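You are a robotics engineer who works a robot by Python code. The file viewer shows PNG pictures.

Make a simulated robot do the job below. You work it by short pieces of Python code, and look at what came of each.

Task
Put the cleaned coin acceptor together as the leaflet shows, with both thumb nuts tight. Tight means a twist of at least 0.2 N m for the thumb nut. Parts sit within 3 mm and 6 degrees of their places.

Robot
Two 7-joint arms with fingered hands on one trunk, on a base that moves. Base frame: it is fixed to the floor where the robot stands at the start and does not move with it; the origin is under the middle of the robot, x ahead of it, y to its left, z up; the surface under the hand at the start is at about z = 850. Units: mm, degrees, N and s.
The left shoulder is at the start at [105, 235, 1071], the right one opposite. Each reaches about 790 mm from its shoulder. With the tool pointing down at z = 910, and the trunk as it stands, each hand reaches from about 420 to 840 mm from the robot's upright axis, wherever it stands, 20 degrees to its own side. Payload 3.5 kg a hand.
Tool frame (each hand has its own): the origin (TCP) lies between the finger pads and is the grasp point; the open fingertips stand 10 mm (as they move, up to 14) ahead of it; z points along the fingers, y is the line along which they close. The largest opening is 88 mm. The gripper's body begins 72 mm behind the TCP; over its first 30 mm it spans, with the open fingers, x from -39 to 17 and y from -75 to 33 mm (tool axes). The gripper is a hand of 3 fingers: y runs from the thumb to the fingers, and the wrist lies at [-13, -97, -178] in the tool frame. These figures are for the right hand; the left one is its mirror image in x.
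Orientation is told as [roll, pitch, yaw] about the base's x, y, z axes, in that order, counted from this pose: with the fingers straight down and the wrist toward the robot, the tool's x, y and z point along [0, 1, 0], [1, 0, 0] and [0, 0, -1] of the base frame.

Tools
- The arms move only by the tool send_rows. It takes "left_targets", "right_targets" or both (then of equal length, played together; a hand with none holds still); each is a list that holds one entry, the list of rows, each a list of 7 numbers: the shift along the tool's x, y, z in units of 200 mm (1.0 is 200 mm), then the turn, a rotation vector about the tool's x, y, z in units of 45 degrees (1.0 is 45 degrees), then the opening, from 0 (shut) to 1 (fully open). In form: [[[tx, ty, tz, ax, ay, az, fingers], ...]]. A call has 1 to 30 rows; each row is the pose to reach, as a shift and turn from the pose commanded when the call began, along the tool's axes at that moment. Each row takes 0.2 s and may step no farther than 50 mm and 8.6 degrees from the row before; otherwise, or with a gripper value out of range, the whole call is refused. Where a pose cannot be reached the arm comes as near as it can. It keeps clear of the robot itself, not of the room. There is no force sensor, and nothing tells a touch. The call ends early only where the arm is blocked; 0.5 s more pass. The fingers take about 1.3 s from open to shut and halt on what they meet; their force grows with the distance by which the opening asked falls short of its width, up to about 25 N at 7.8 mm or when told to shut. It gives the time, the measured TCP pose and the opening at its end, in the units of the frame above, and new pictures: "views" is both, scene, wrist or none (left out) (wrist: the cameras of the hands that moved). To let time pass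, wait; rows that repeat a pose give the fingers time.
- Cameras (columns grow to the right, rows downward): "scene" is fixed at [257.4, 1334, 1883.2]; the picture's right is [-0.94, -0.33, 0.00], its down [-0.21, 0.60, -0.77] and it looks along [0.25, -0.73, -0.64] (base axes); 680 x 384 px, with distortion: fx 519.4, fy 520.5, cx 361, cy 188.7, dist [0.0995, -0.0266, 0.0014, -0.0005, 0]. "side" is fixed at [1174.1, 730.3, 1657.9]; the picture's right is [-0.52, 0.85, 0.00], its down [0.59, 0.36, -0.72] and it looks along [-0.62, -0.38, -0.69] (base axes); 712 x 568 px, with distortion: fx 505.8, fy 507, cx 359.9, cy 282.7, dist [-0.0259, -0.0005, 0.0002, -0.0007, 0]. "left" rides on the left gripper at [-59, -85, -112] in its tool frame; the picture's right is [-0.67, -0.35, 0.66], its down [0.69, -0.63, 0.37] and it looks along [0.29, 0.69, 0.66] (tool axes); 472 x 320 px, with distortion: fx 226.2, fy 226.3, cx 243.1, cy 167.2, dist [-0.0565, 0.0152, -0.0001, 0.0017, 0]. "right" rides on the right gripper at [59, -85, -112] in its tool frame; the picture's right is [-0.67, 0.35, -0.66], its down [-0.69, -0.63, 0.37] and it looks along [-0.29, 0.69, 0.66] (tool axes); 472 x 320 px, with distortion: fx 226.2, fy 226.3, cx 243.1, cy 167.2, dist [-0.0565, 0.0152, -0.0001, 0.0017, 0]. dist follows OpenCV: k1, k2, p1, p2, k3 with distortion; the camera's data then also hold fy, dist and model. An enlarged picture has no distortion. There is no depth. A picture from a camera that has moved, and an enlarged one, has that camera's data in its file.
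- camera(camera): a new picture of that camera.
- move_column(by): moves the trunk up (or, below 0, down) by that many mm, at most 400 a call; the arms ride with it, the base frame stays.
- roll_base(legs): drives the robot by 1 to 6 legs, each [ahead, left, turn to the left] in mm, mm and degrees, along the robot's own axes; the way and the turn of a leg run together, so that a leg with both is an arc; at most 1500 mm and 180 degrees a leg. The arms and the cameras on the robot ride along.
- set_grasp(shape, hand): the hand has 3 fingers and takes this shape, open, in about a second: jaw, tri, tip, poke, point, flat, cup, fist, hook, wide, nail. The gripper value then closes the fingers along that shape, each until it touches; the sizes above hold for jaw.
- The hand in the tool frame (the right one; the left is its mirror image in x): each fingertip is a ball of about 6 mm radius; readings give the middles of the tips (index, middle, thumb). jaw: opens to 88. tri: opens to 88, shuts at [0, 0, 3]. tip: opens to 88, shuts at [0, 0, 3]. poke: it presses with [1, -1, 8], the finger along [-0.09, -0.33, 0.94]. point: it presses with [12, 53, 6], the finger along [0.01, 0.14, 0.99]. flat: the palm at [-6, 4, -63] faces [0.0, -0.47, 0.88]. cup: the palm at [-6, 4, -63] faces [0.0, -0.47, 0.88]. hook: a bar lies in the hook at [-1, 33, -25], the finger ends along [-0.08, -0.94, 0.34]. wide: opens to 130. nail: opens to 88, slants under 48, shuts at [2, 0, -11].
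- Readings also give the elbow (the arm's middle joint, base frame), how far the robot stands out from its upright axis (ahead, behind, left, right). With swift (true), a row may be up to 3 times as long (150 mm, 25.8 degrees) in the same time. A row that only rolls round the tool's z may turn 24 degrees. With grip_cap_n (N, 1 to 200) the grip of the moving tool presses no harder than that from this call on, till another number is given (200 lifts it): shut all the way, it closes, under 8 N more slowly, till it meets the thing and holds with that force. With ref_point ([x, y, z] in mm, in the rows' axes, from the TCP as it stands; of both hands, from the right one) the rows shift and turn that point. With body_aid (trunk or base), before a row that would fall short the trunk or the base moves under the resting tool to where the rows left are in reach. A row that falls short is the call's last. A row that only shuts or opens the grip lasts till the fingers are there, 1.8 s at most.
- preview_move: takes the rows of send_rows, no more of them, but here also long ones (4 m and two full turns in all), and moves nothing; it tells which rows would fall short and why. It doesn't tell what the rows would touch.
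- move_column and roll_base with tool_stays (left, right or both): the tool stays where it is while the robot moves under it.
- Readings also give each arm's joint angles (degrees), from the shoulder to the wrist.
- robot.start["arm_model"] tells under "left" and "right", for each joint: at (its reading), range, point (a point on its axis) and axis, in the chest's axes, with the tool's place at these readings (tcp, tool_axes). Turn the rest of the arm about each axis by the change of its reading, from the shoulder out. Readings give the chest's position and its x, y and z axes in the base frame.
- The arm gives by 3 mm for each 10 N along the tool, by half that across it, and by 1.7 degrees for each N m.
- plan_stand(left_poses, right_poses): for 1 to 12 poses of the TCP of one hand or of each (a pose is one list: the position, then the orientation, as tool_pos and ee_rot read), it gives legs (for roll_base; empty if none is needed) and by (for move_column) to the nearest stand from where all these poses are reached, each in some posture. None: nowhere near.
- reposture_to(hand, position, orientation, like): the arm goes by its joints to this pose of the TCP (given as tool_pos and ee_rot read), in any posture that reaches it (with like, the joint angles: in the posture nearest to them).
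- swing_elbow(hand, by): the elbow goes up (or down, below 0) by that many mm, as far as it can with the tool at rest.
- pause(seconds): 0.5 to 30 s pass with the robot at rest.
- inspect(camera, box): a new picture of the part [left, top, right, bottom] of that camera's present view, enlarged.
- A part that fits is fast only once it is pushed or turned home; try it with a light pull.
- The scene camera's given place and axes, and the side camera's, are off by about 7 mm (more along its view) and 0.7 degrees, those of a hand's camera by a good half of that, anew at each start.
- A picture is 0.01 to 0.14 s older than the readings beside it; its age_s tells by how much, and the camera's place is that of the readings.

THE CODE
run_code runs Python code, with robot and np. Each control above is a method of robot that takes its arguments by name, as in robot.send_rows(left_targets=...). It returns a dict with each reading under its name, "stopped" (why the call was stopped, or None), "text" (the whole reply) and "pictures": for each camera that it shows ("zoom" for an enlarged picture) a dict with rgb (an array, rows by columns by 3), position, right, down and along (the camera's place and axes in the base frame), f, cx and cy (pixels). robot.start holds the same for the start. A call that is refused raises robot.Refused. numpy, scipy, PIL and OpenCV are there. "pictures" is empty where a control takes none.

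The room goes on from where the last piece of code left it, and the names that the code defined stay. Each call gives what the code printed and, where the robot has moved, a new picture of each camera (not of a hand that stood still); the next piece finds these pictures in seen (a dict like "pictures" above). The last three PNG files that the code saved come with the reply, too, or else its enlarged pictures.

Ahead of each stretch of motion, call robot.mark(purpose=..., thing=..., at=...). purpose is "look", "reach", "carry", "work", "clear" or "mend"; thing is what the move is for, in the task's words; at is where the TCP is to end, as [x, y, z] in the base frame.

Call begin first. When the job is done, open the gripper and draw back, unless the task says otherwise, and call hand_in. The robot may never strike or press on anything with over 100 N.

Request:
begin()

```text
The code runs in /workdir/runs/start0.
t: 0.0
left_tool_pos: [416.3, 354.1, 1185.3]
left_ee_rot: [-0.2, 0.1, 0.1]
left_finger_gap: 87.8
left_shape: jaw
left_fingertips: [[-5.1, 48.5, 2.2], [9.0, 49.2, 2.1], [0.3, -49.7, 0.8]]
left_joint angles: [84.9, 103.4, -17.1, 110.1, 147.3, -126.7, 82.8]
left_elbow: [162.6, 515.6, 1170.9]
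right_tool_pos: [453.3, -88.8, 1109.6]
right_ee_rot: [0.1, 0.1, 0.0]
right_finger_gap: 87.4
right_shape: jaw
right_fingertips: [[5.1, 48.8, 2.4], [-8.9, 49.6, 2.4], [-0.2, -49.9, 1.5]]
right_joint angles: [131.2, 65.4, -72.2, 119.3, -124.8, 111.9, -132.9]
right_elbow: [308.5, -386.1, 1249.6]
trunk travel left (down, up): [-150.0, 305.0]
robot x, y, heading: [2.6, 0.6, -0.1]
stands out: [517.0, 234.0, 582.0, 441.0]
chest position: [46.8, -0.3, 1067.2]
chest axes: [[0.9695, -0.0002, -0.245], [0.0, 1.0, -0.0009], [0.245, 0.0009, 0.9695]]
at 0 s; pictures: scene, right, left, side
```

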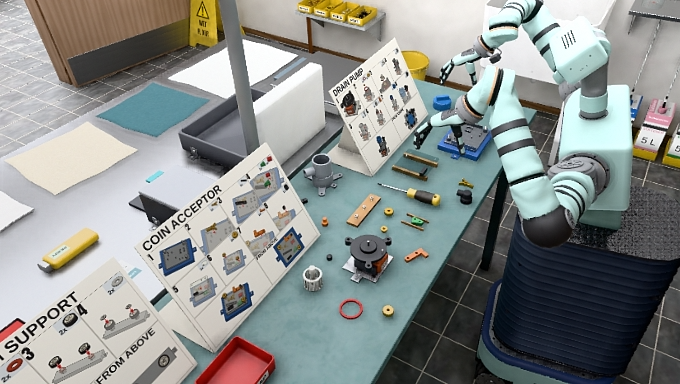

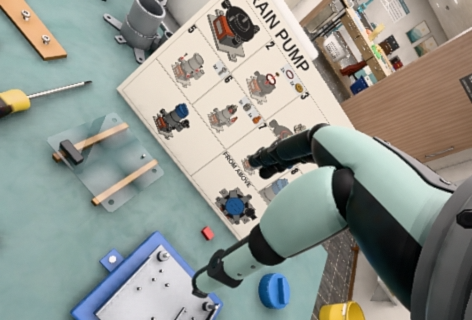

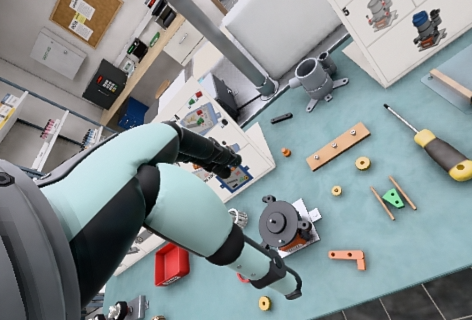

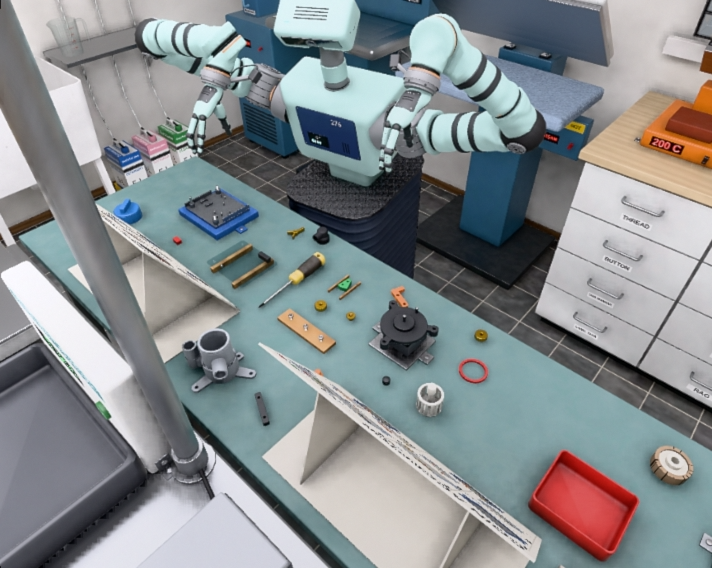

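```python
from PIL import Image
import json
print(robot.start.keys())
def zoom(cam, box, name):
    r = robot.inspect(camera=cam, box=box)
    p = r['pictures']['zoom']
    Image.fromarray(p['rgb']).save(name)
    print(name, p['rgb'].shape, {k:v for k,v in p.items() if k!='rgb'})
    return p
z1=zoom('scene',[130,135,330,355],'a.png')
z2=zoom('scene',[140,185,250,295],'b.png')
z3=zoom('scene',[200,140,310,250],'c.png')
```

```text
dict_keys(['stopped', 'text', 't', 'left_tool_pos', 'left_ee_rot', 'left_finger_gap', 'left_shape', 'left_fingertips', 'left_joint angles', 'left_elbow', 'right_tool_pos', 'right_ee_rot', 'right_finger_gap', 'right_shape', 'right_fingertips', 'right_joint angles', 'right_elbow', 'trunk travel left (down, up)', 'robot x, y, heading', 'stands out', 'chest position', 'chest axes', 'pictures', 'arm_model'])
a.png (385, 680, 3) {'position': array([ 257.4, 1334. , 1883.2]), 'right': array([-0.944 , -0.3299,  0.    ]), 'down': array([-0.2112,  0.6044, -0.7682]), 'along': array([ 0.2534, -0.7252, -0.6402]), 'f': 918.8, 'cx': 567.4, 'cy': 94.5, 'age_s': 0.104}
b.png (385, 680, 3) {'position': array([ 257.4, 1334. , 1883.2]), 'right': array([-0.944 , -0.3299,  0.    ]), 'down': array([-0.2112,  0.6044, -0.7682]), 'along': array([ 0.2534, -0.7252, -0.6402]), 'f': 1837.7, 'cx': 918.7, 'cy': 13.2, 'age_s': 0.104}
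c.png (385, 680, 3) {'position': array([ 257.4, 1334. , 1883.2]), 'right': array([-0.944 , -0.3299,  0.    ]), 'down': array([-0.2112,  0.6044, -0.7682]), 'along': array([ 0.2534, -0.7252, -0.6402]), 'f': 1826.7, 'cx': 709.7, 'cy': 170.5, 'age_s': 0.104}
at 0 s; pictures: a.png, b.png, c.png
```

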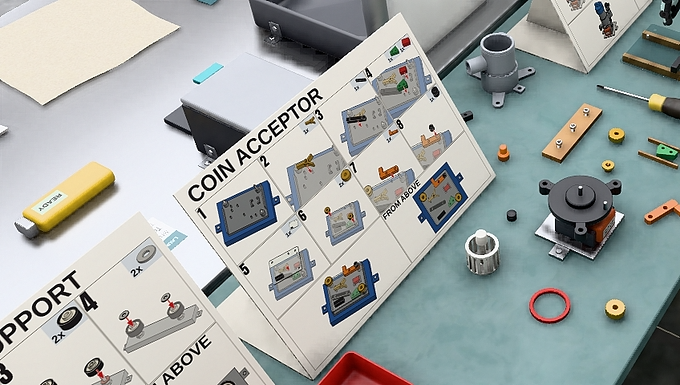

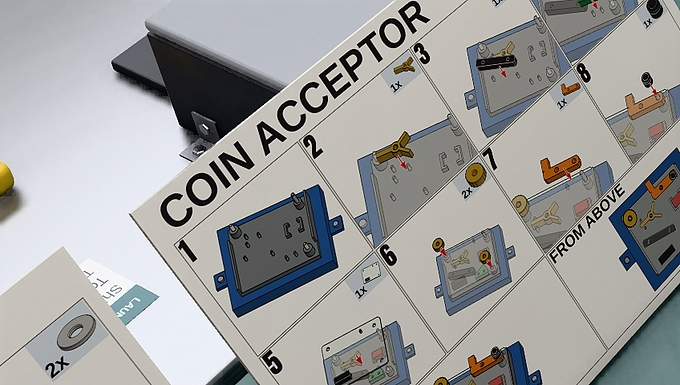

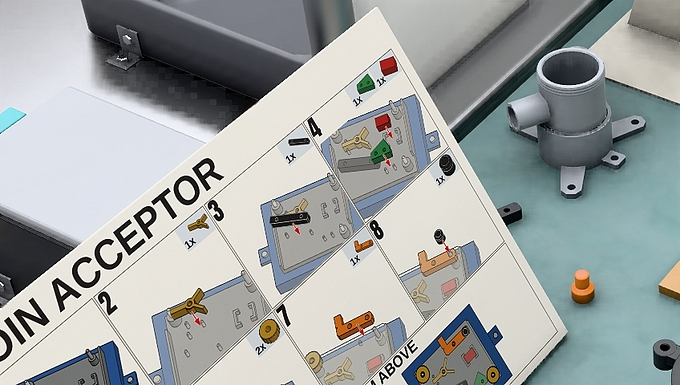

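```python
import cv2
def ray(p,u,v):
    d = p['along'] + p['right']*(u-p['cx'])/p['f'] + p['down']*(v-p['cy'])/p['f']
    return d/np.linalg.norm(d)
def proj(p,X):
    X=np.asarray(X,float)-p['position']
    z=X@p['along']
    return np.stack([p['cx']+p['f']*(X@p['right'])/z, p['cy']+p['f']*(X@p['down'])/z],-1)
def onz(p,u,v,z):
    d=ray(p,u,v); t=(z-p['position'][2])/d[2]
    return p['position']+t*d
def zq(cam,box):
    return robot.inspect(camera=cam, box=box)['pictures']['zoom']
# mosaic of leaflet
tiles=[]
for y in range(135,350,56):
    for x in range(130,330,100):
        tiles.append(zq('scene',[x,y,x+113,y+64]))
print([ (t['f'],t['cx'],t['cy']) for t in tiles])
def mosaic(tiles,f,u0,v0,W,H):
    out=np.zeros((H,W,3),np.float32); w=np.zeros((H,W),np.float32)
    uu,vv=np.meshgrid(np.arange(W),np.arange(H))
    xn=(uu+u0)/f; yn=(vv+v0)/f
    for t in tiles:
        mx=(xn*t['f']+t['cx']).astype(np.float32); my=(yn*t['f']+t['cy']).astype(np.float32)
        h,wd=t['rgb'].shape[:2]
        m=np.clip(np.minimum(np.minimum(mx,wd-1-mx),np.minimum(my,h-1-my)),0,20)
        im=cv2.remap(t['rgb'],mx,my,cv2.INTER_CUBIC)
        out+=im*m[...,None]; w+=m
    return (out/np.maximum(w,1e-6)[...,None]).astype(np.uint8)
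F=3120
M=mosaic(tiles,F,int((125-361)*6),int((130-188.7)*6),1300,1400)
Image.fromarray(M).save('a.png')
```

```text
[(3148.9, 1382.8, 323.2), (3132.8, 786.6, 323.1), (3148.9, 1382.4, -13.0), (3132.8, 786.6, -13.4), (3136.8, 1375.9, -343.9), (3144.9, 787.3, -349.3), (3144.9, 1374.6, -674.2), (3160.9, 788.1, -685.3)]
at 0 s; pictures: a.png
```

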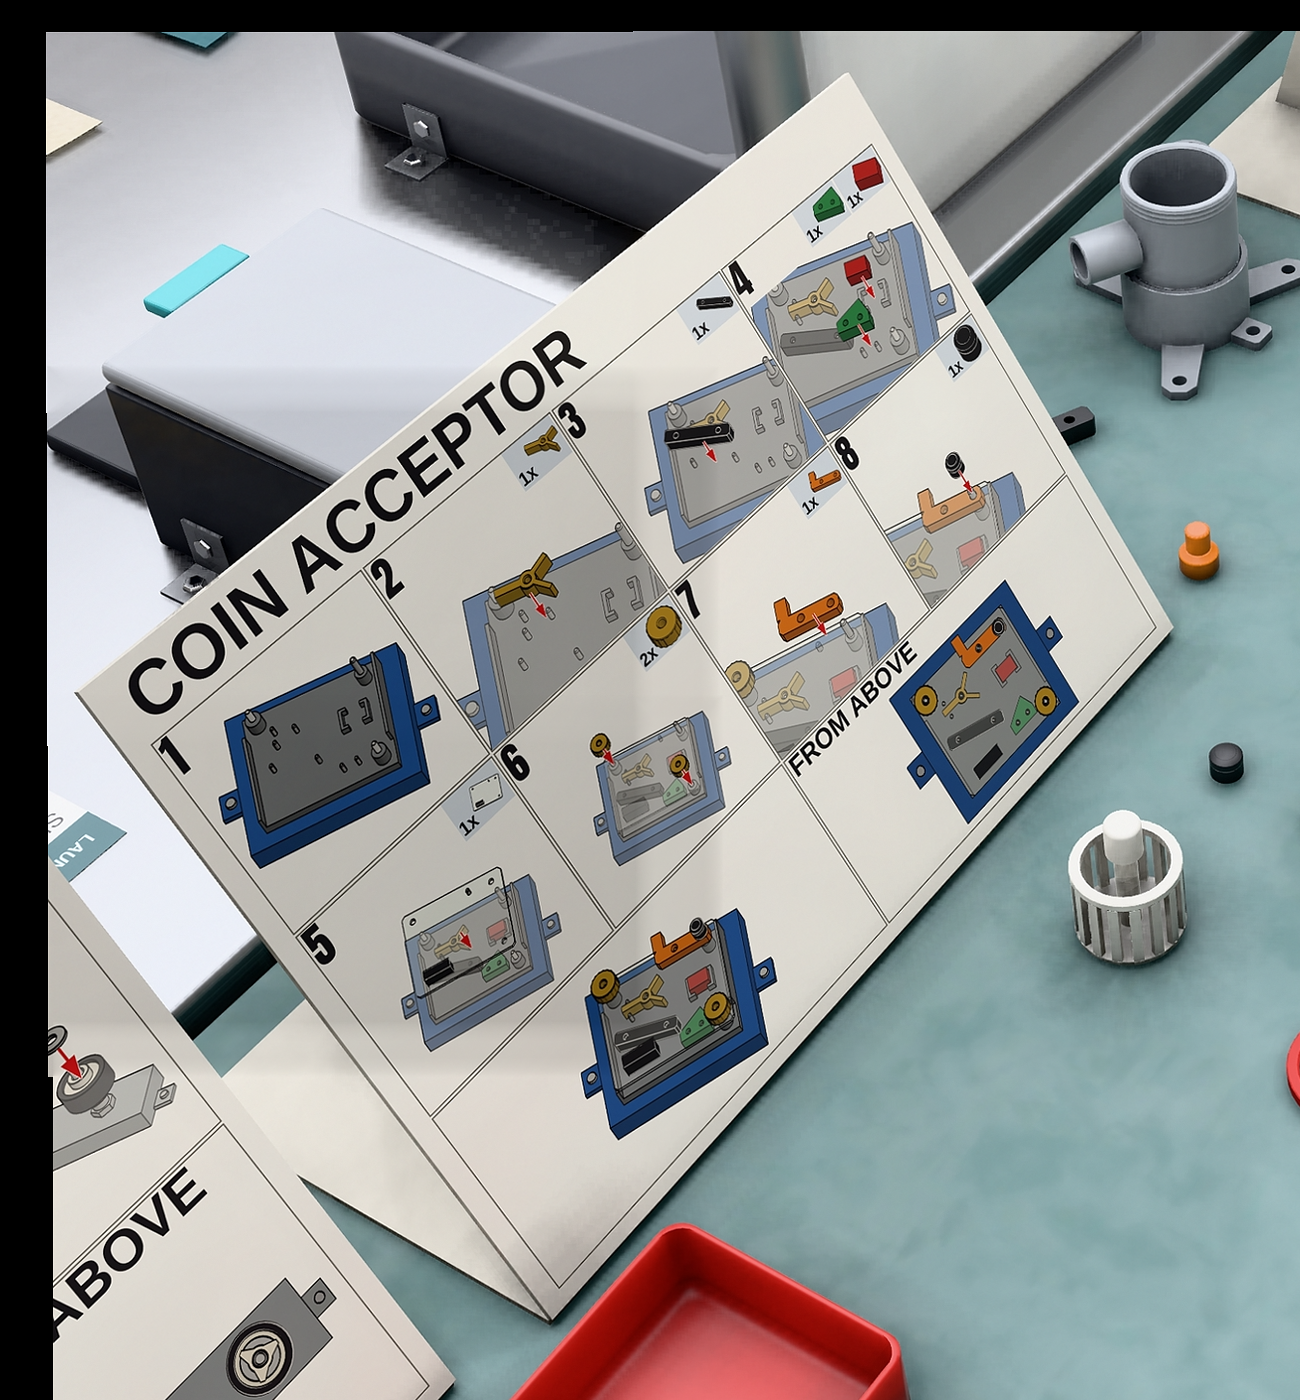

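```python
src=np.float32([[76,692],[848,72],[1173,628],[551,1322]])
W,H=2000,1560
Hm=cv2.getPerspectiveTransform(src,np.float32([[0,0],[W,0],[W,H],[0,H]]))
Lf=cv2.warpPerspective(M,Hm,(W,H),flags=cv2.INTER_CUBIC)
Image.fromarray(Lf).save('a.png')
Image.fromarray(cv2.resize(Lf[1000:1560,200:2000],None,fx=1.1,fy=1.1,interpolation=cv2.INTER_CUBIC)).save('b.png')
```

```text
at 0 s; pictures: a.png, b.png
```

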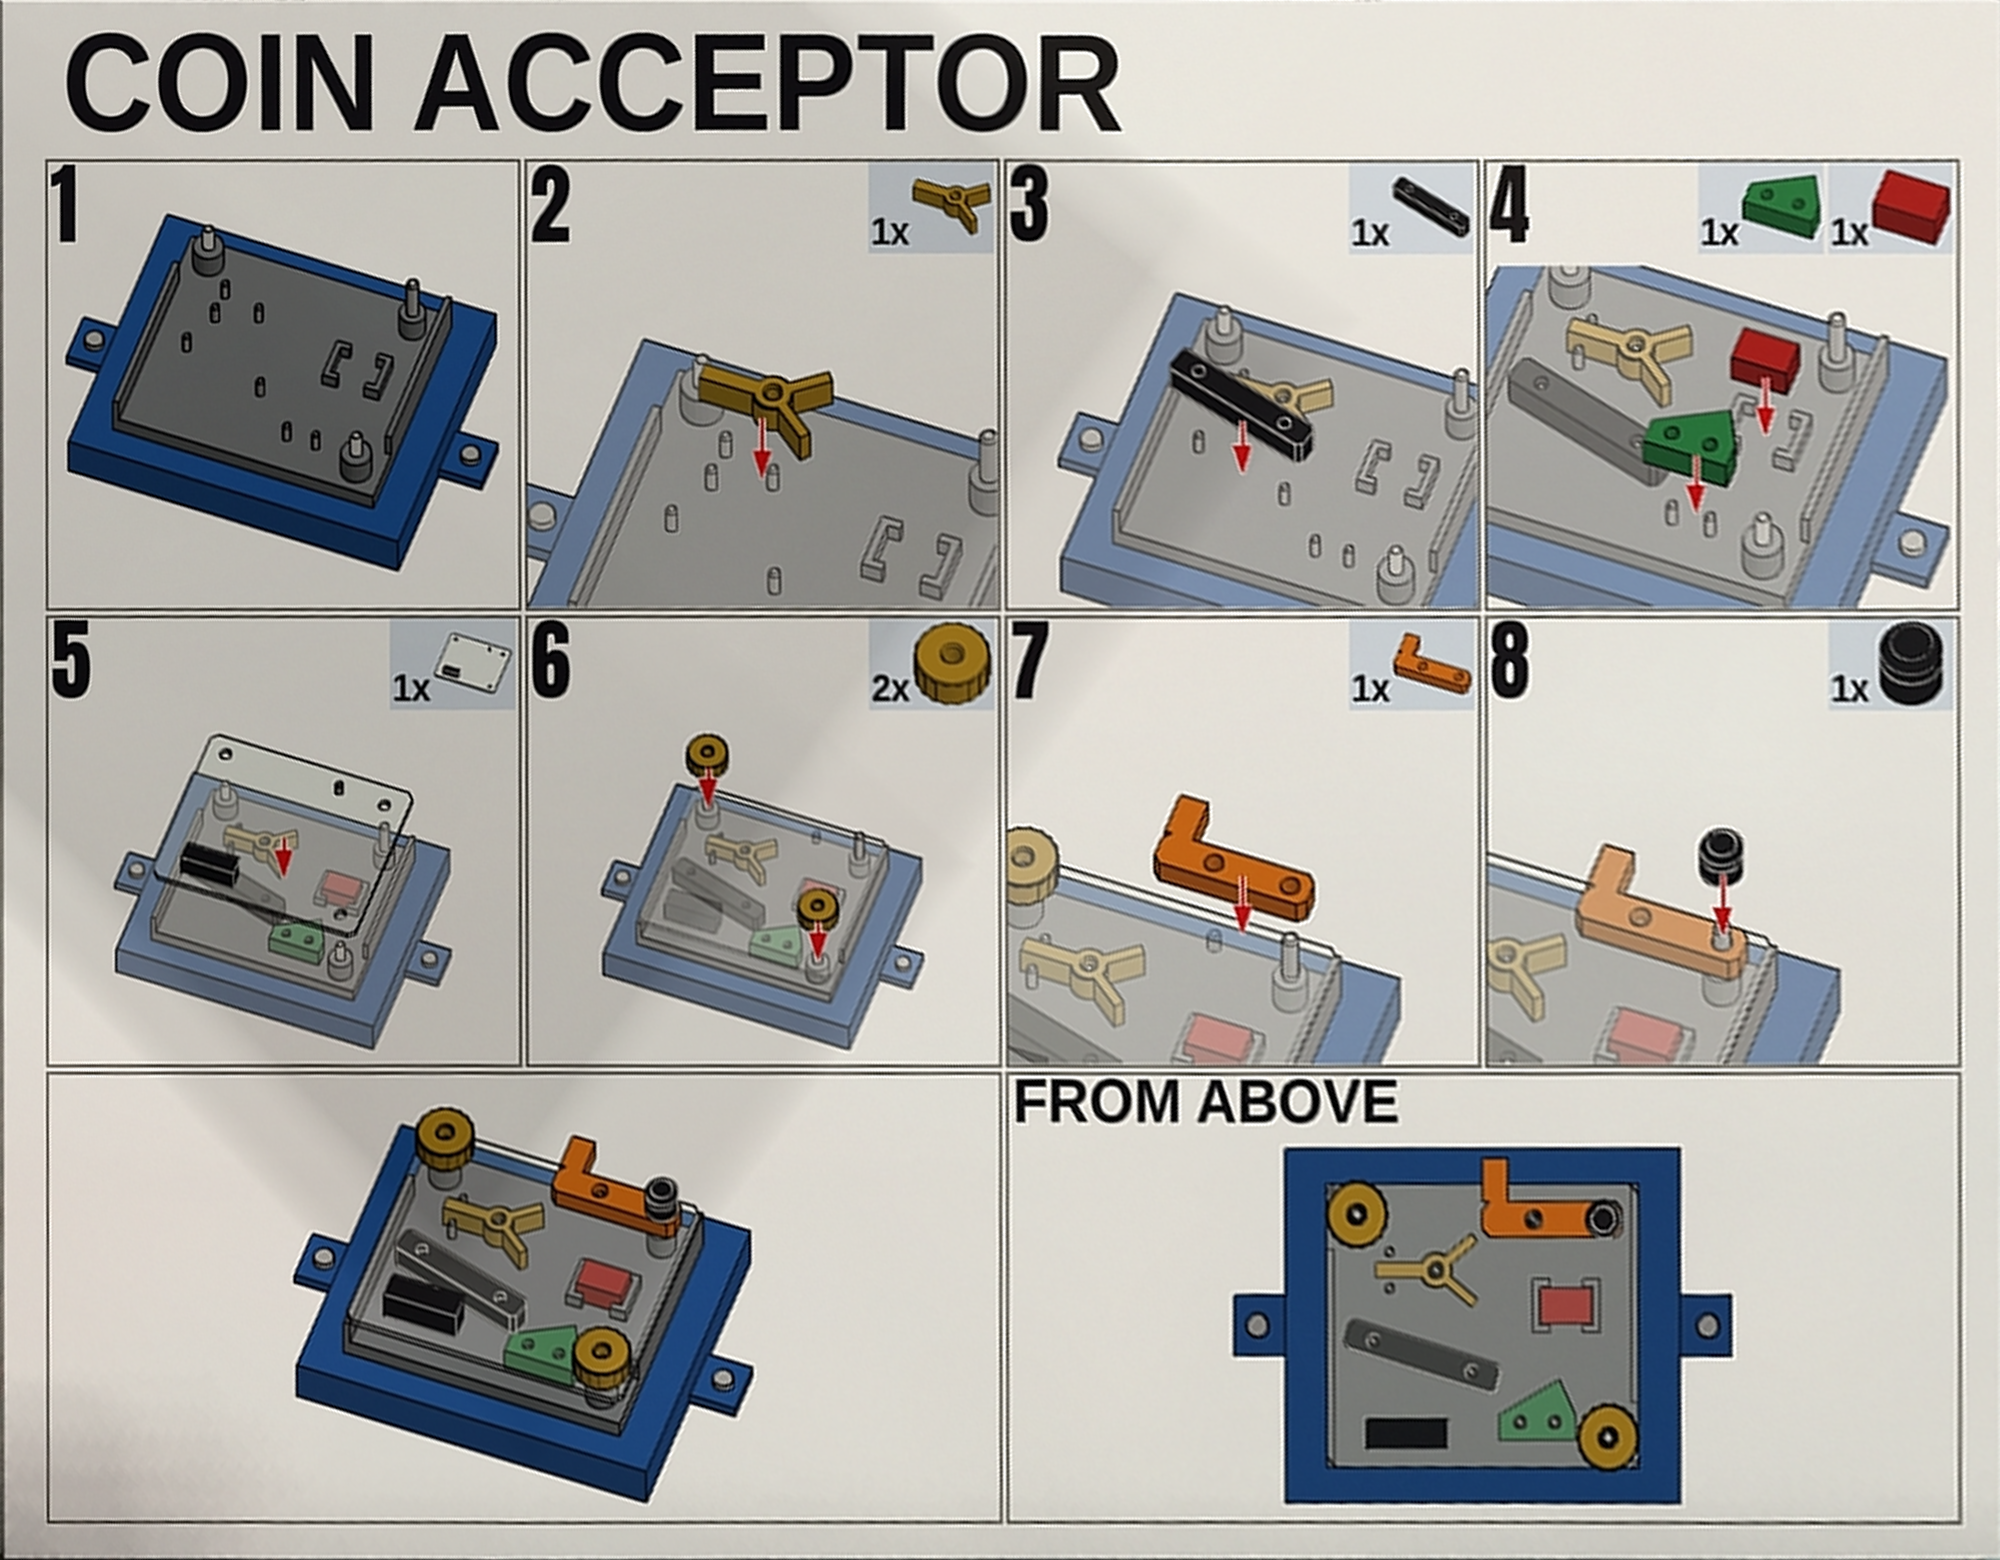

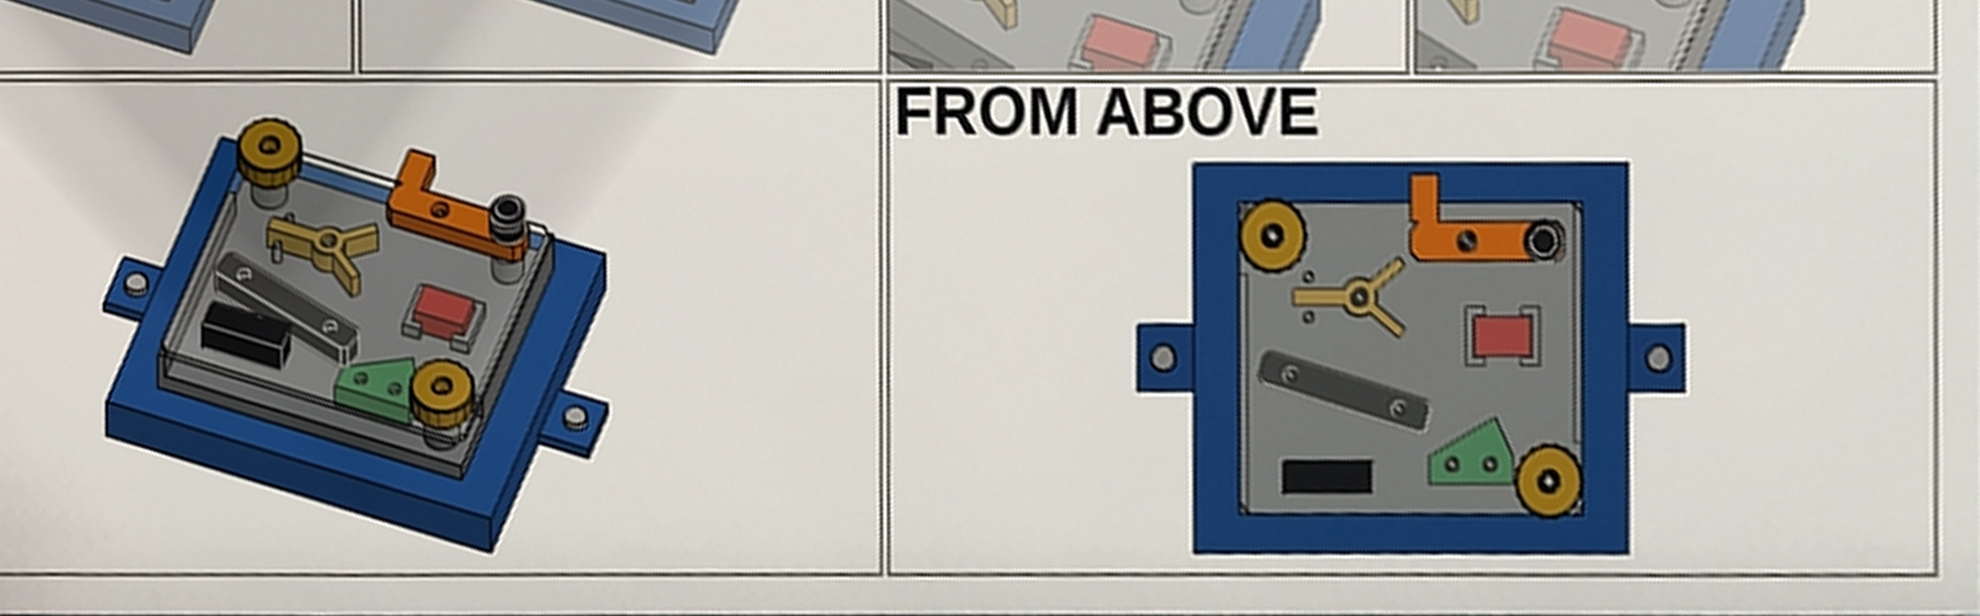

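```python
def mos(cam,box,scale=6,name=None):
    P=robot.start['pictures'][cam]
    Hh,Ww=P['rgb'].shape[:2]
    tw,th=int(np.ceil(Ww/scale)),int(np.ceil(Hh/scale))
    tl=[]
    xs=np.linspace(box[0],max(box[0],box[2]-tw),max(1,int(np.ceil((box[2]-box[0]-tw)/(tw*0.85)))+1))
    ys=np.linspace(box[1],max(box[1],box[3]-th),max(1,int(np.ceil((box[3]-box[1]-th)/(th*0.85)))+1))
    for y in ys:
        for x in xs:
            tl.append(zq(cam,[int(x),int(y),int(x)+tw,int(y)+th]))
    f=float(np.mean([t['f'] for t in tl]))
    u0=min(-t['cx']/t['f'] for t in tl)*f; v0=min(-t['cy']/t['f'] for t in tl)*f
    u1=max((t['rgb'].shape[1]-t['cx'])/t['f'] for t in tl)*f; v1=max((t['rgb'].shape[0]-t['cy'])/t['f'] for t in tl)*f
    u0,v0=int(u0),int(v0)
    im=mosaic(tl,f,u0,v0,int(u1-u0),int(v1-v0))
    p=dict(tl[0]); p.update(rgb=im,f=f,cx=-u0,cy=-v0)
    if name: Image.fromarray(im).save(name)
    return p
S1=mos('side',[100,170,345,320],name='a.png')
S2=mos('side',[240,260,500,440],name='b.png')
C1=mos('scene',[280,85,500,330],name='c.png')
```

```text
at 0 s; pictures: a.png, b.png, c.png
```

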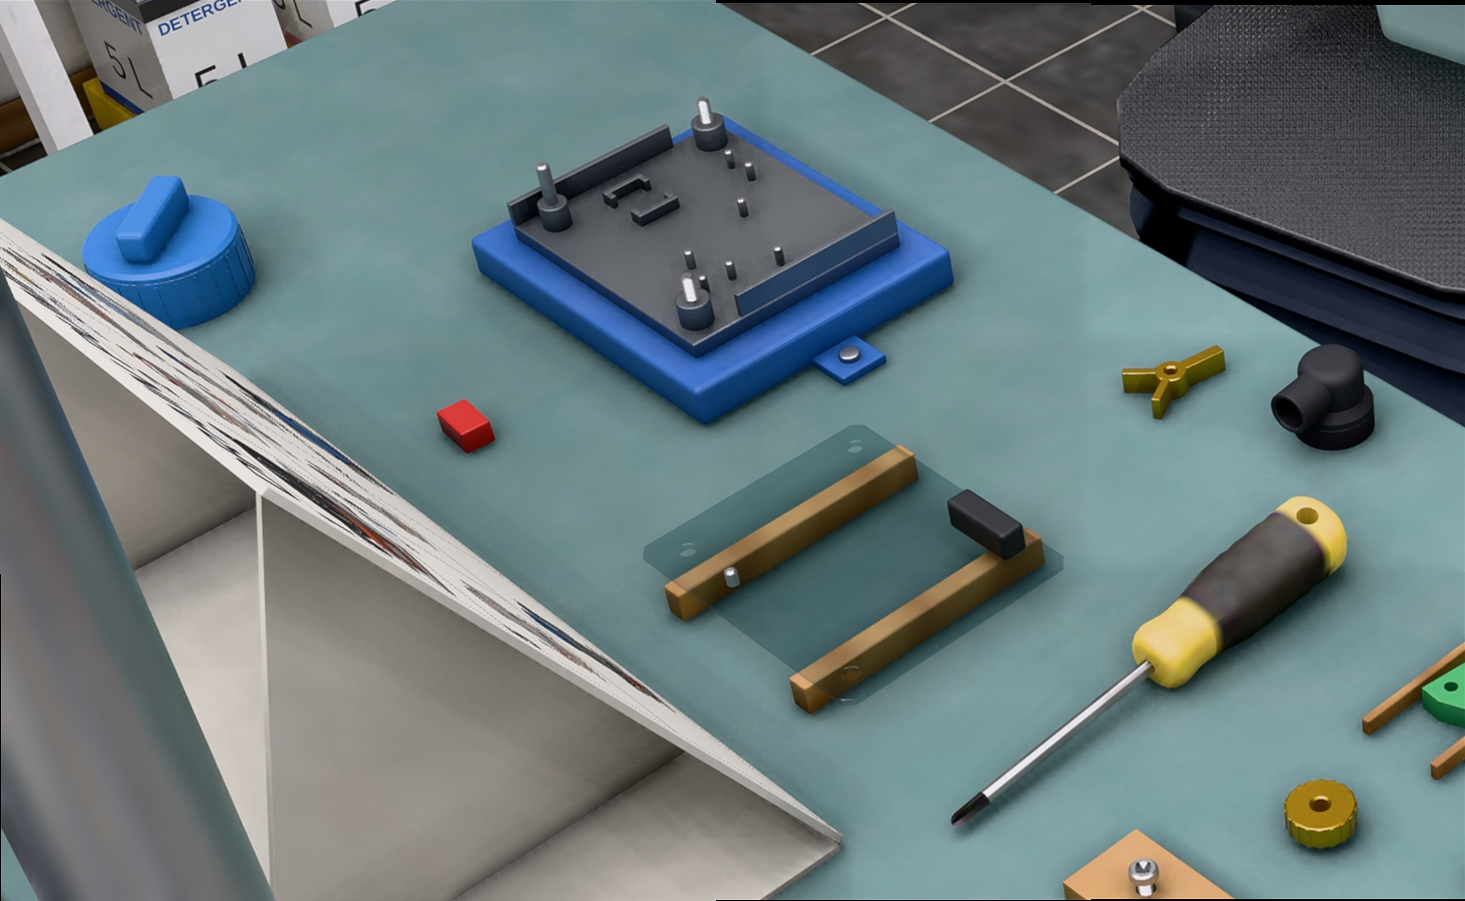

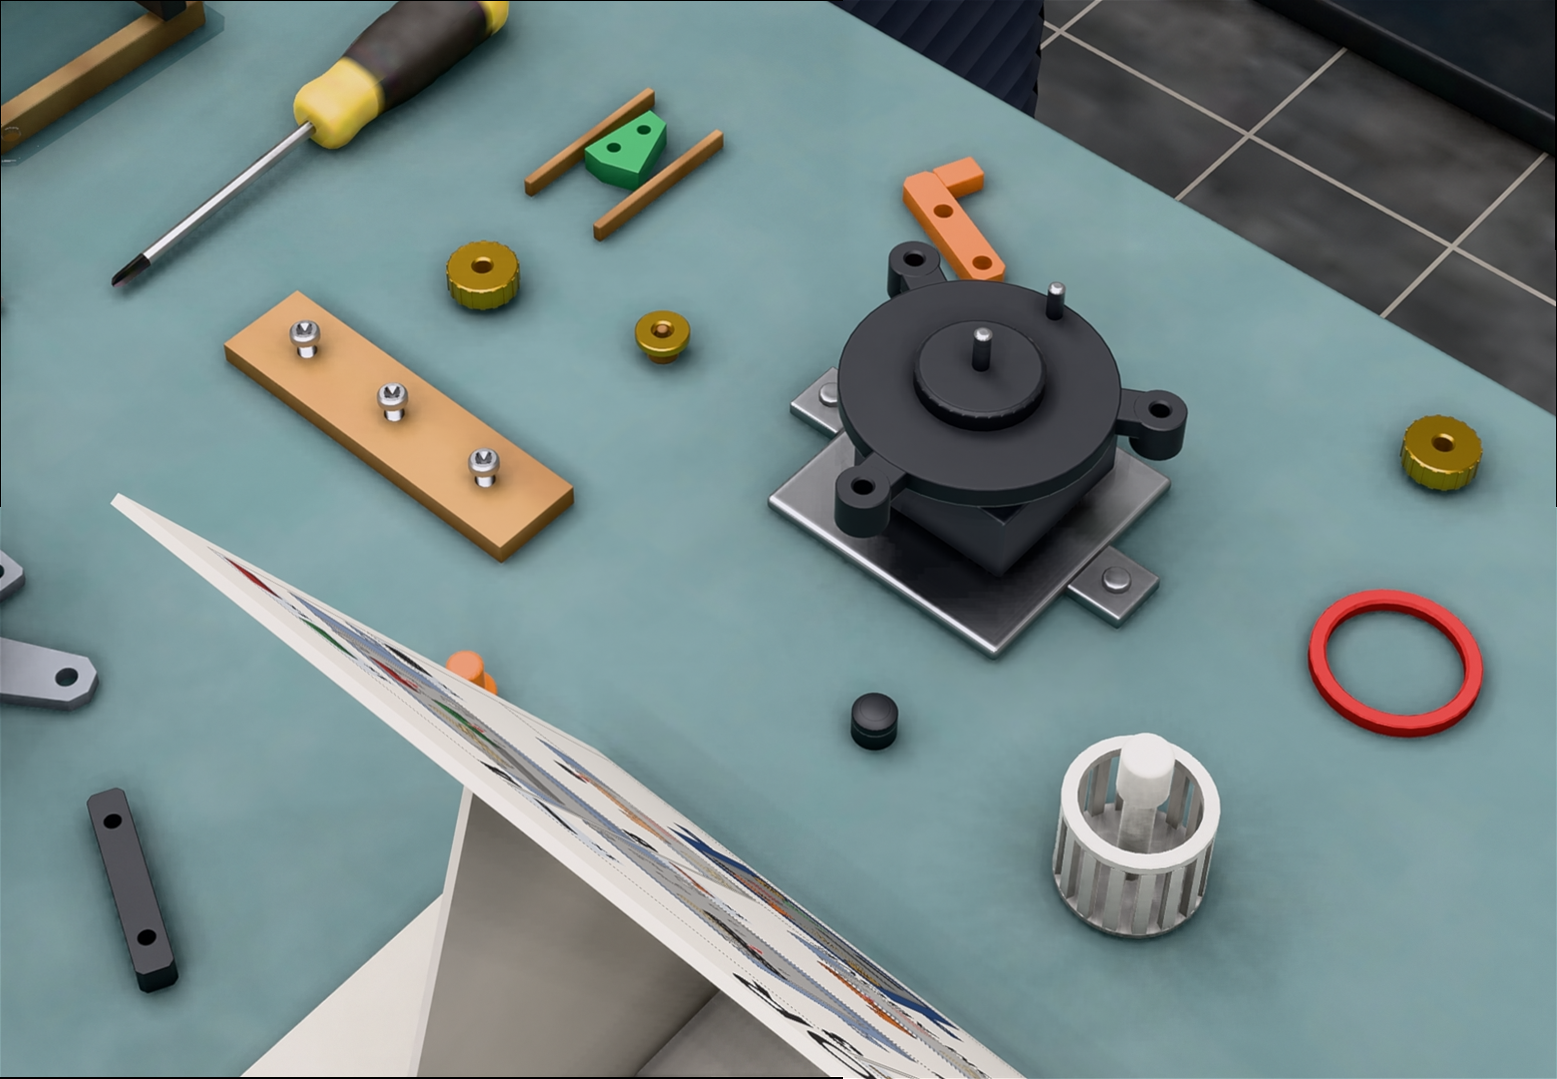

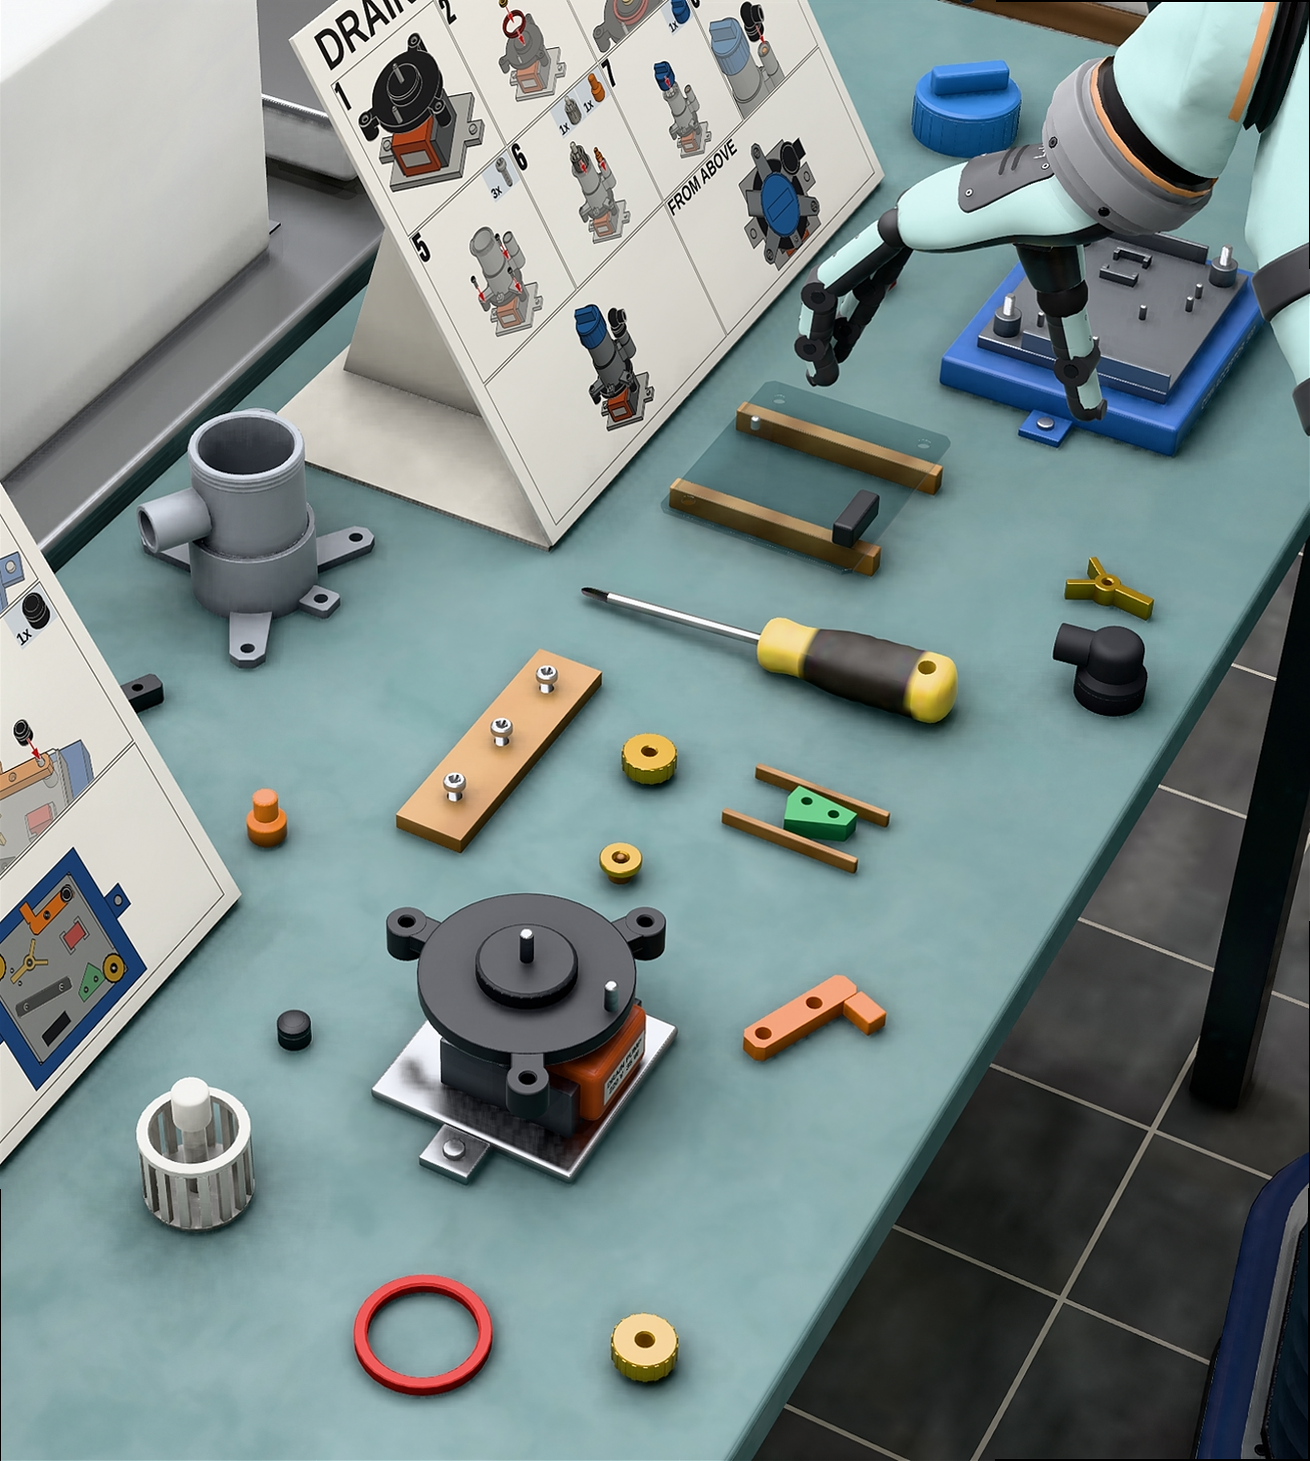

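```python
R1=mos('right',[30,90,260,320],name='a.png')
L1=mos('left',[230,60,472,320],name='b.png')
for n,p in (('R',R1),('L',L1)):
    print(n,{k:v for k,v in p.items() if k!='rgb'})
print(json.dumps(robot.start['arm_model'],default=lambda o:o.tolist()))
```

```text
R {'position': array([ 368.8,  -30. , 1221.7]), 'right': array([ 0.3499, -0.6698,  0.6548]), 'down': array([-0.6307, -0.6853, -0.3641]), 'along': array([ 0.6927, -0.2857, -0.6623]), 'f': 1267.16, 'cx': 1268, 'cy': 457, 'age_s': 0.105}
L {'position': array([ 331.6,  295.3, 1297. ]), 'right': array([-0.35  , -0.6707, -0.654 ]), 'down': array([-0.6301,  0.6851, -0.3655]), 'along': array([ 0.6932,  0.2841, -0.6624]), 'f': 1274.8958333333333, 'cx': 86, 'cy': 633, 'age_s': 0.122}
{"left": {"at": [84.89, 103.42, -17.08, 110.05, 147.29, -126.65, 82.78], "range": [[-66.0, 170.0], [-23.0, 147.0], [-147.0, 147.0], [2.0, 144.0], [-164.0, 164.0], [-164.0, 164.0], [-172.0, 172.0]], "point": [[36.2, 172.1, 0.7], [56.0, 234.1, 18.2], [61.8, 320.3, 44.4], [86.1, 513.1, 131.0], [121.7, 481.0, 214.1], [185.8, 364.0, 355.4], [228.7, 364.0, 321.1]], "axis": [[0.0012, -0.9551, -0.2963], [0.086, -0.2951, 0.9516], [-0.0642, -0.9548, -0.2903], [0.9251, 0.0521, -0.3761], [-0.3296, 0.6023, -0.727], [-0.9271, -0.1095, -0.3584], [-0.7809, -0.001, 0.6247]], "slides": [false, false, false, false, false, false, false], "tcp": [323.7, 351.5, 207.1], "tool_axes": [[-0.0009, 1.0, 0.0004], [0.9689, 0.0008, 0.2477], [0.2477, 0.0006, -0.9689]]}, "right": {"at": [131.18, 65.43, -72.24, 119.26, -124.78, 111.91, -132.9], "range": [[-66.0, 170.0], [-23.0, 147.0], [-147.0, 147.0], [2.0, 144.0], [-164.0, 164.0], [-164.0, 164.0], [-172.0, 172.0]], "point": [[36.3, -173.9, 0.4], [51.2, -231.6, 32.0], [96.3, -284.3, 89.8], [211.1, -383.9, 238.7], [232.6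, -296.3, 271.4], [241.5, -103.2, 292.0], [284.4, -103.1, 257.6]], "axis": [[-0.0008, -0.9556, 0.2947], [0.6608, -0.2217, -0.7171], [0.4993, -0.5835, 0.6405], [-0.8003, -0.0272, 0.599], [0.0457, 0.9933, 0.1062], [-0.0071, 0.5902, -0.8072], [0.7801, 0.0012, -0.6256]], "slides": [false, false, false, false, false, false, false], "tcp": [379.2, -90.2, 143.6], "tool_axes": [[-0.0008, 1.0, 0.0009], [0.9691, 0.0005, 0.2465], [0.2465, 0.0011, -0.9691]]}}
at 0 s; pictures: a.png, b.png
```

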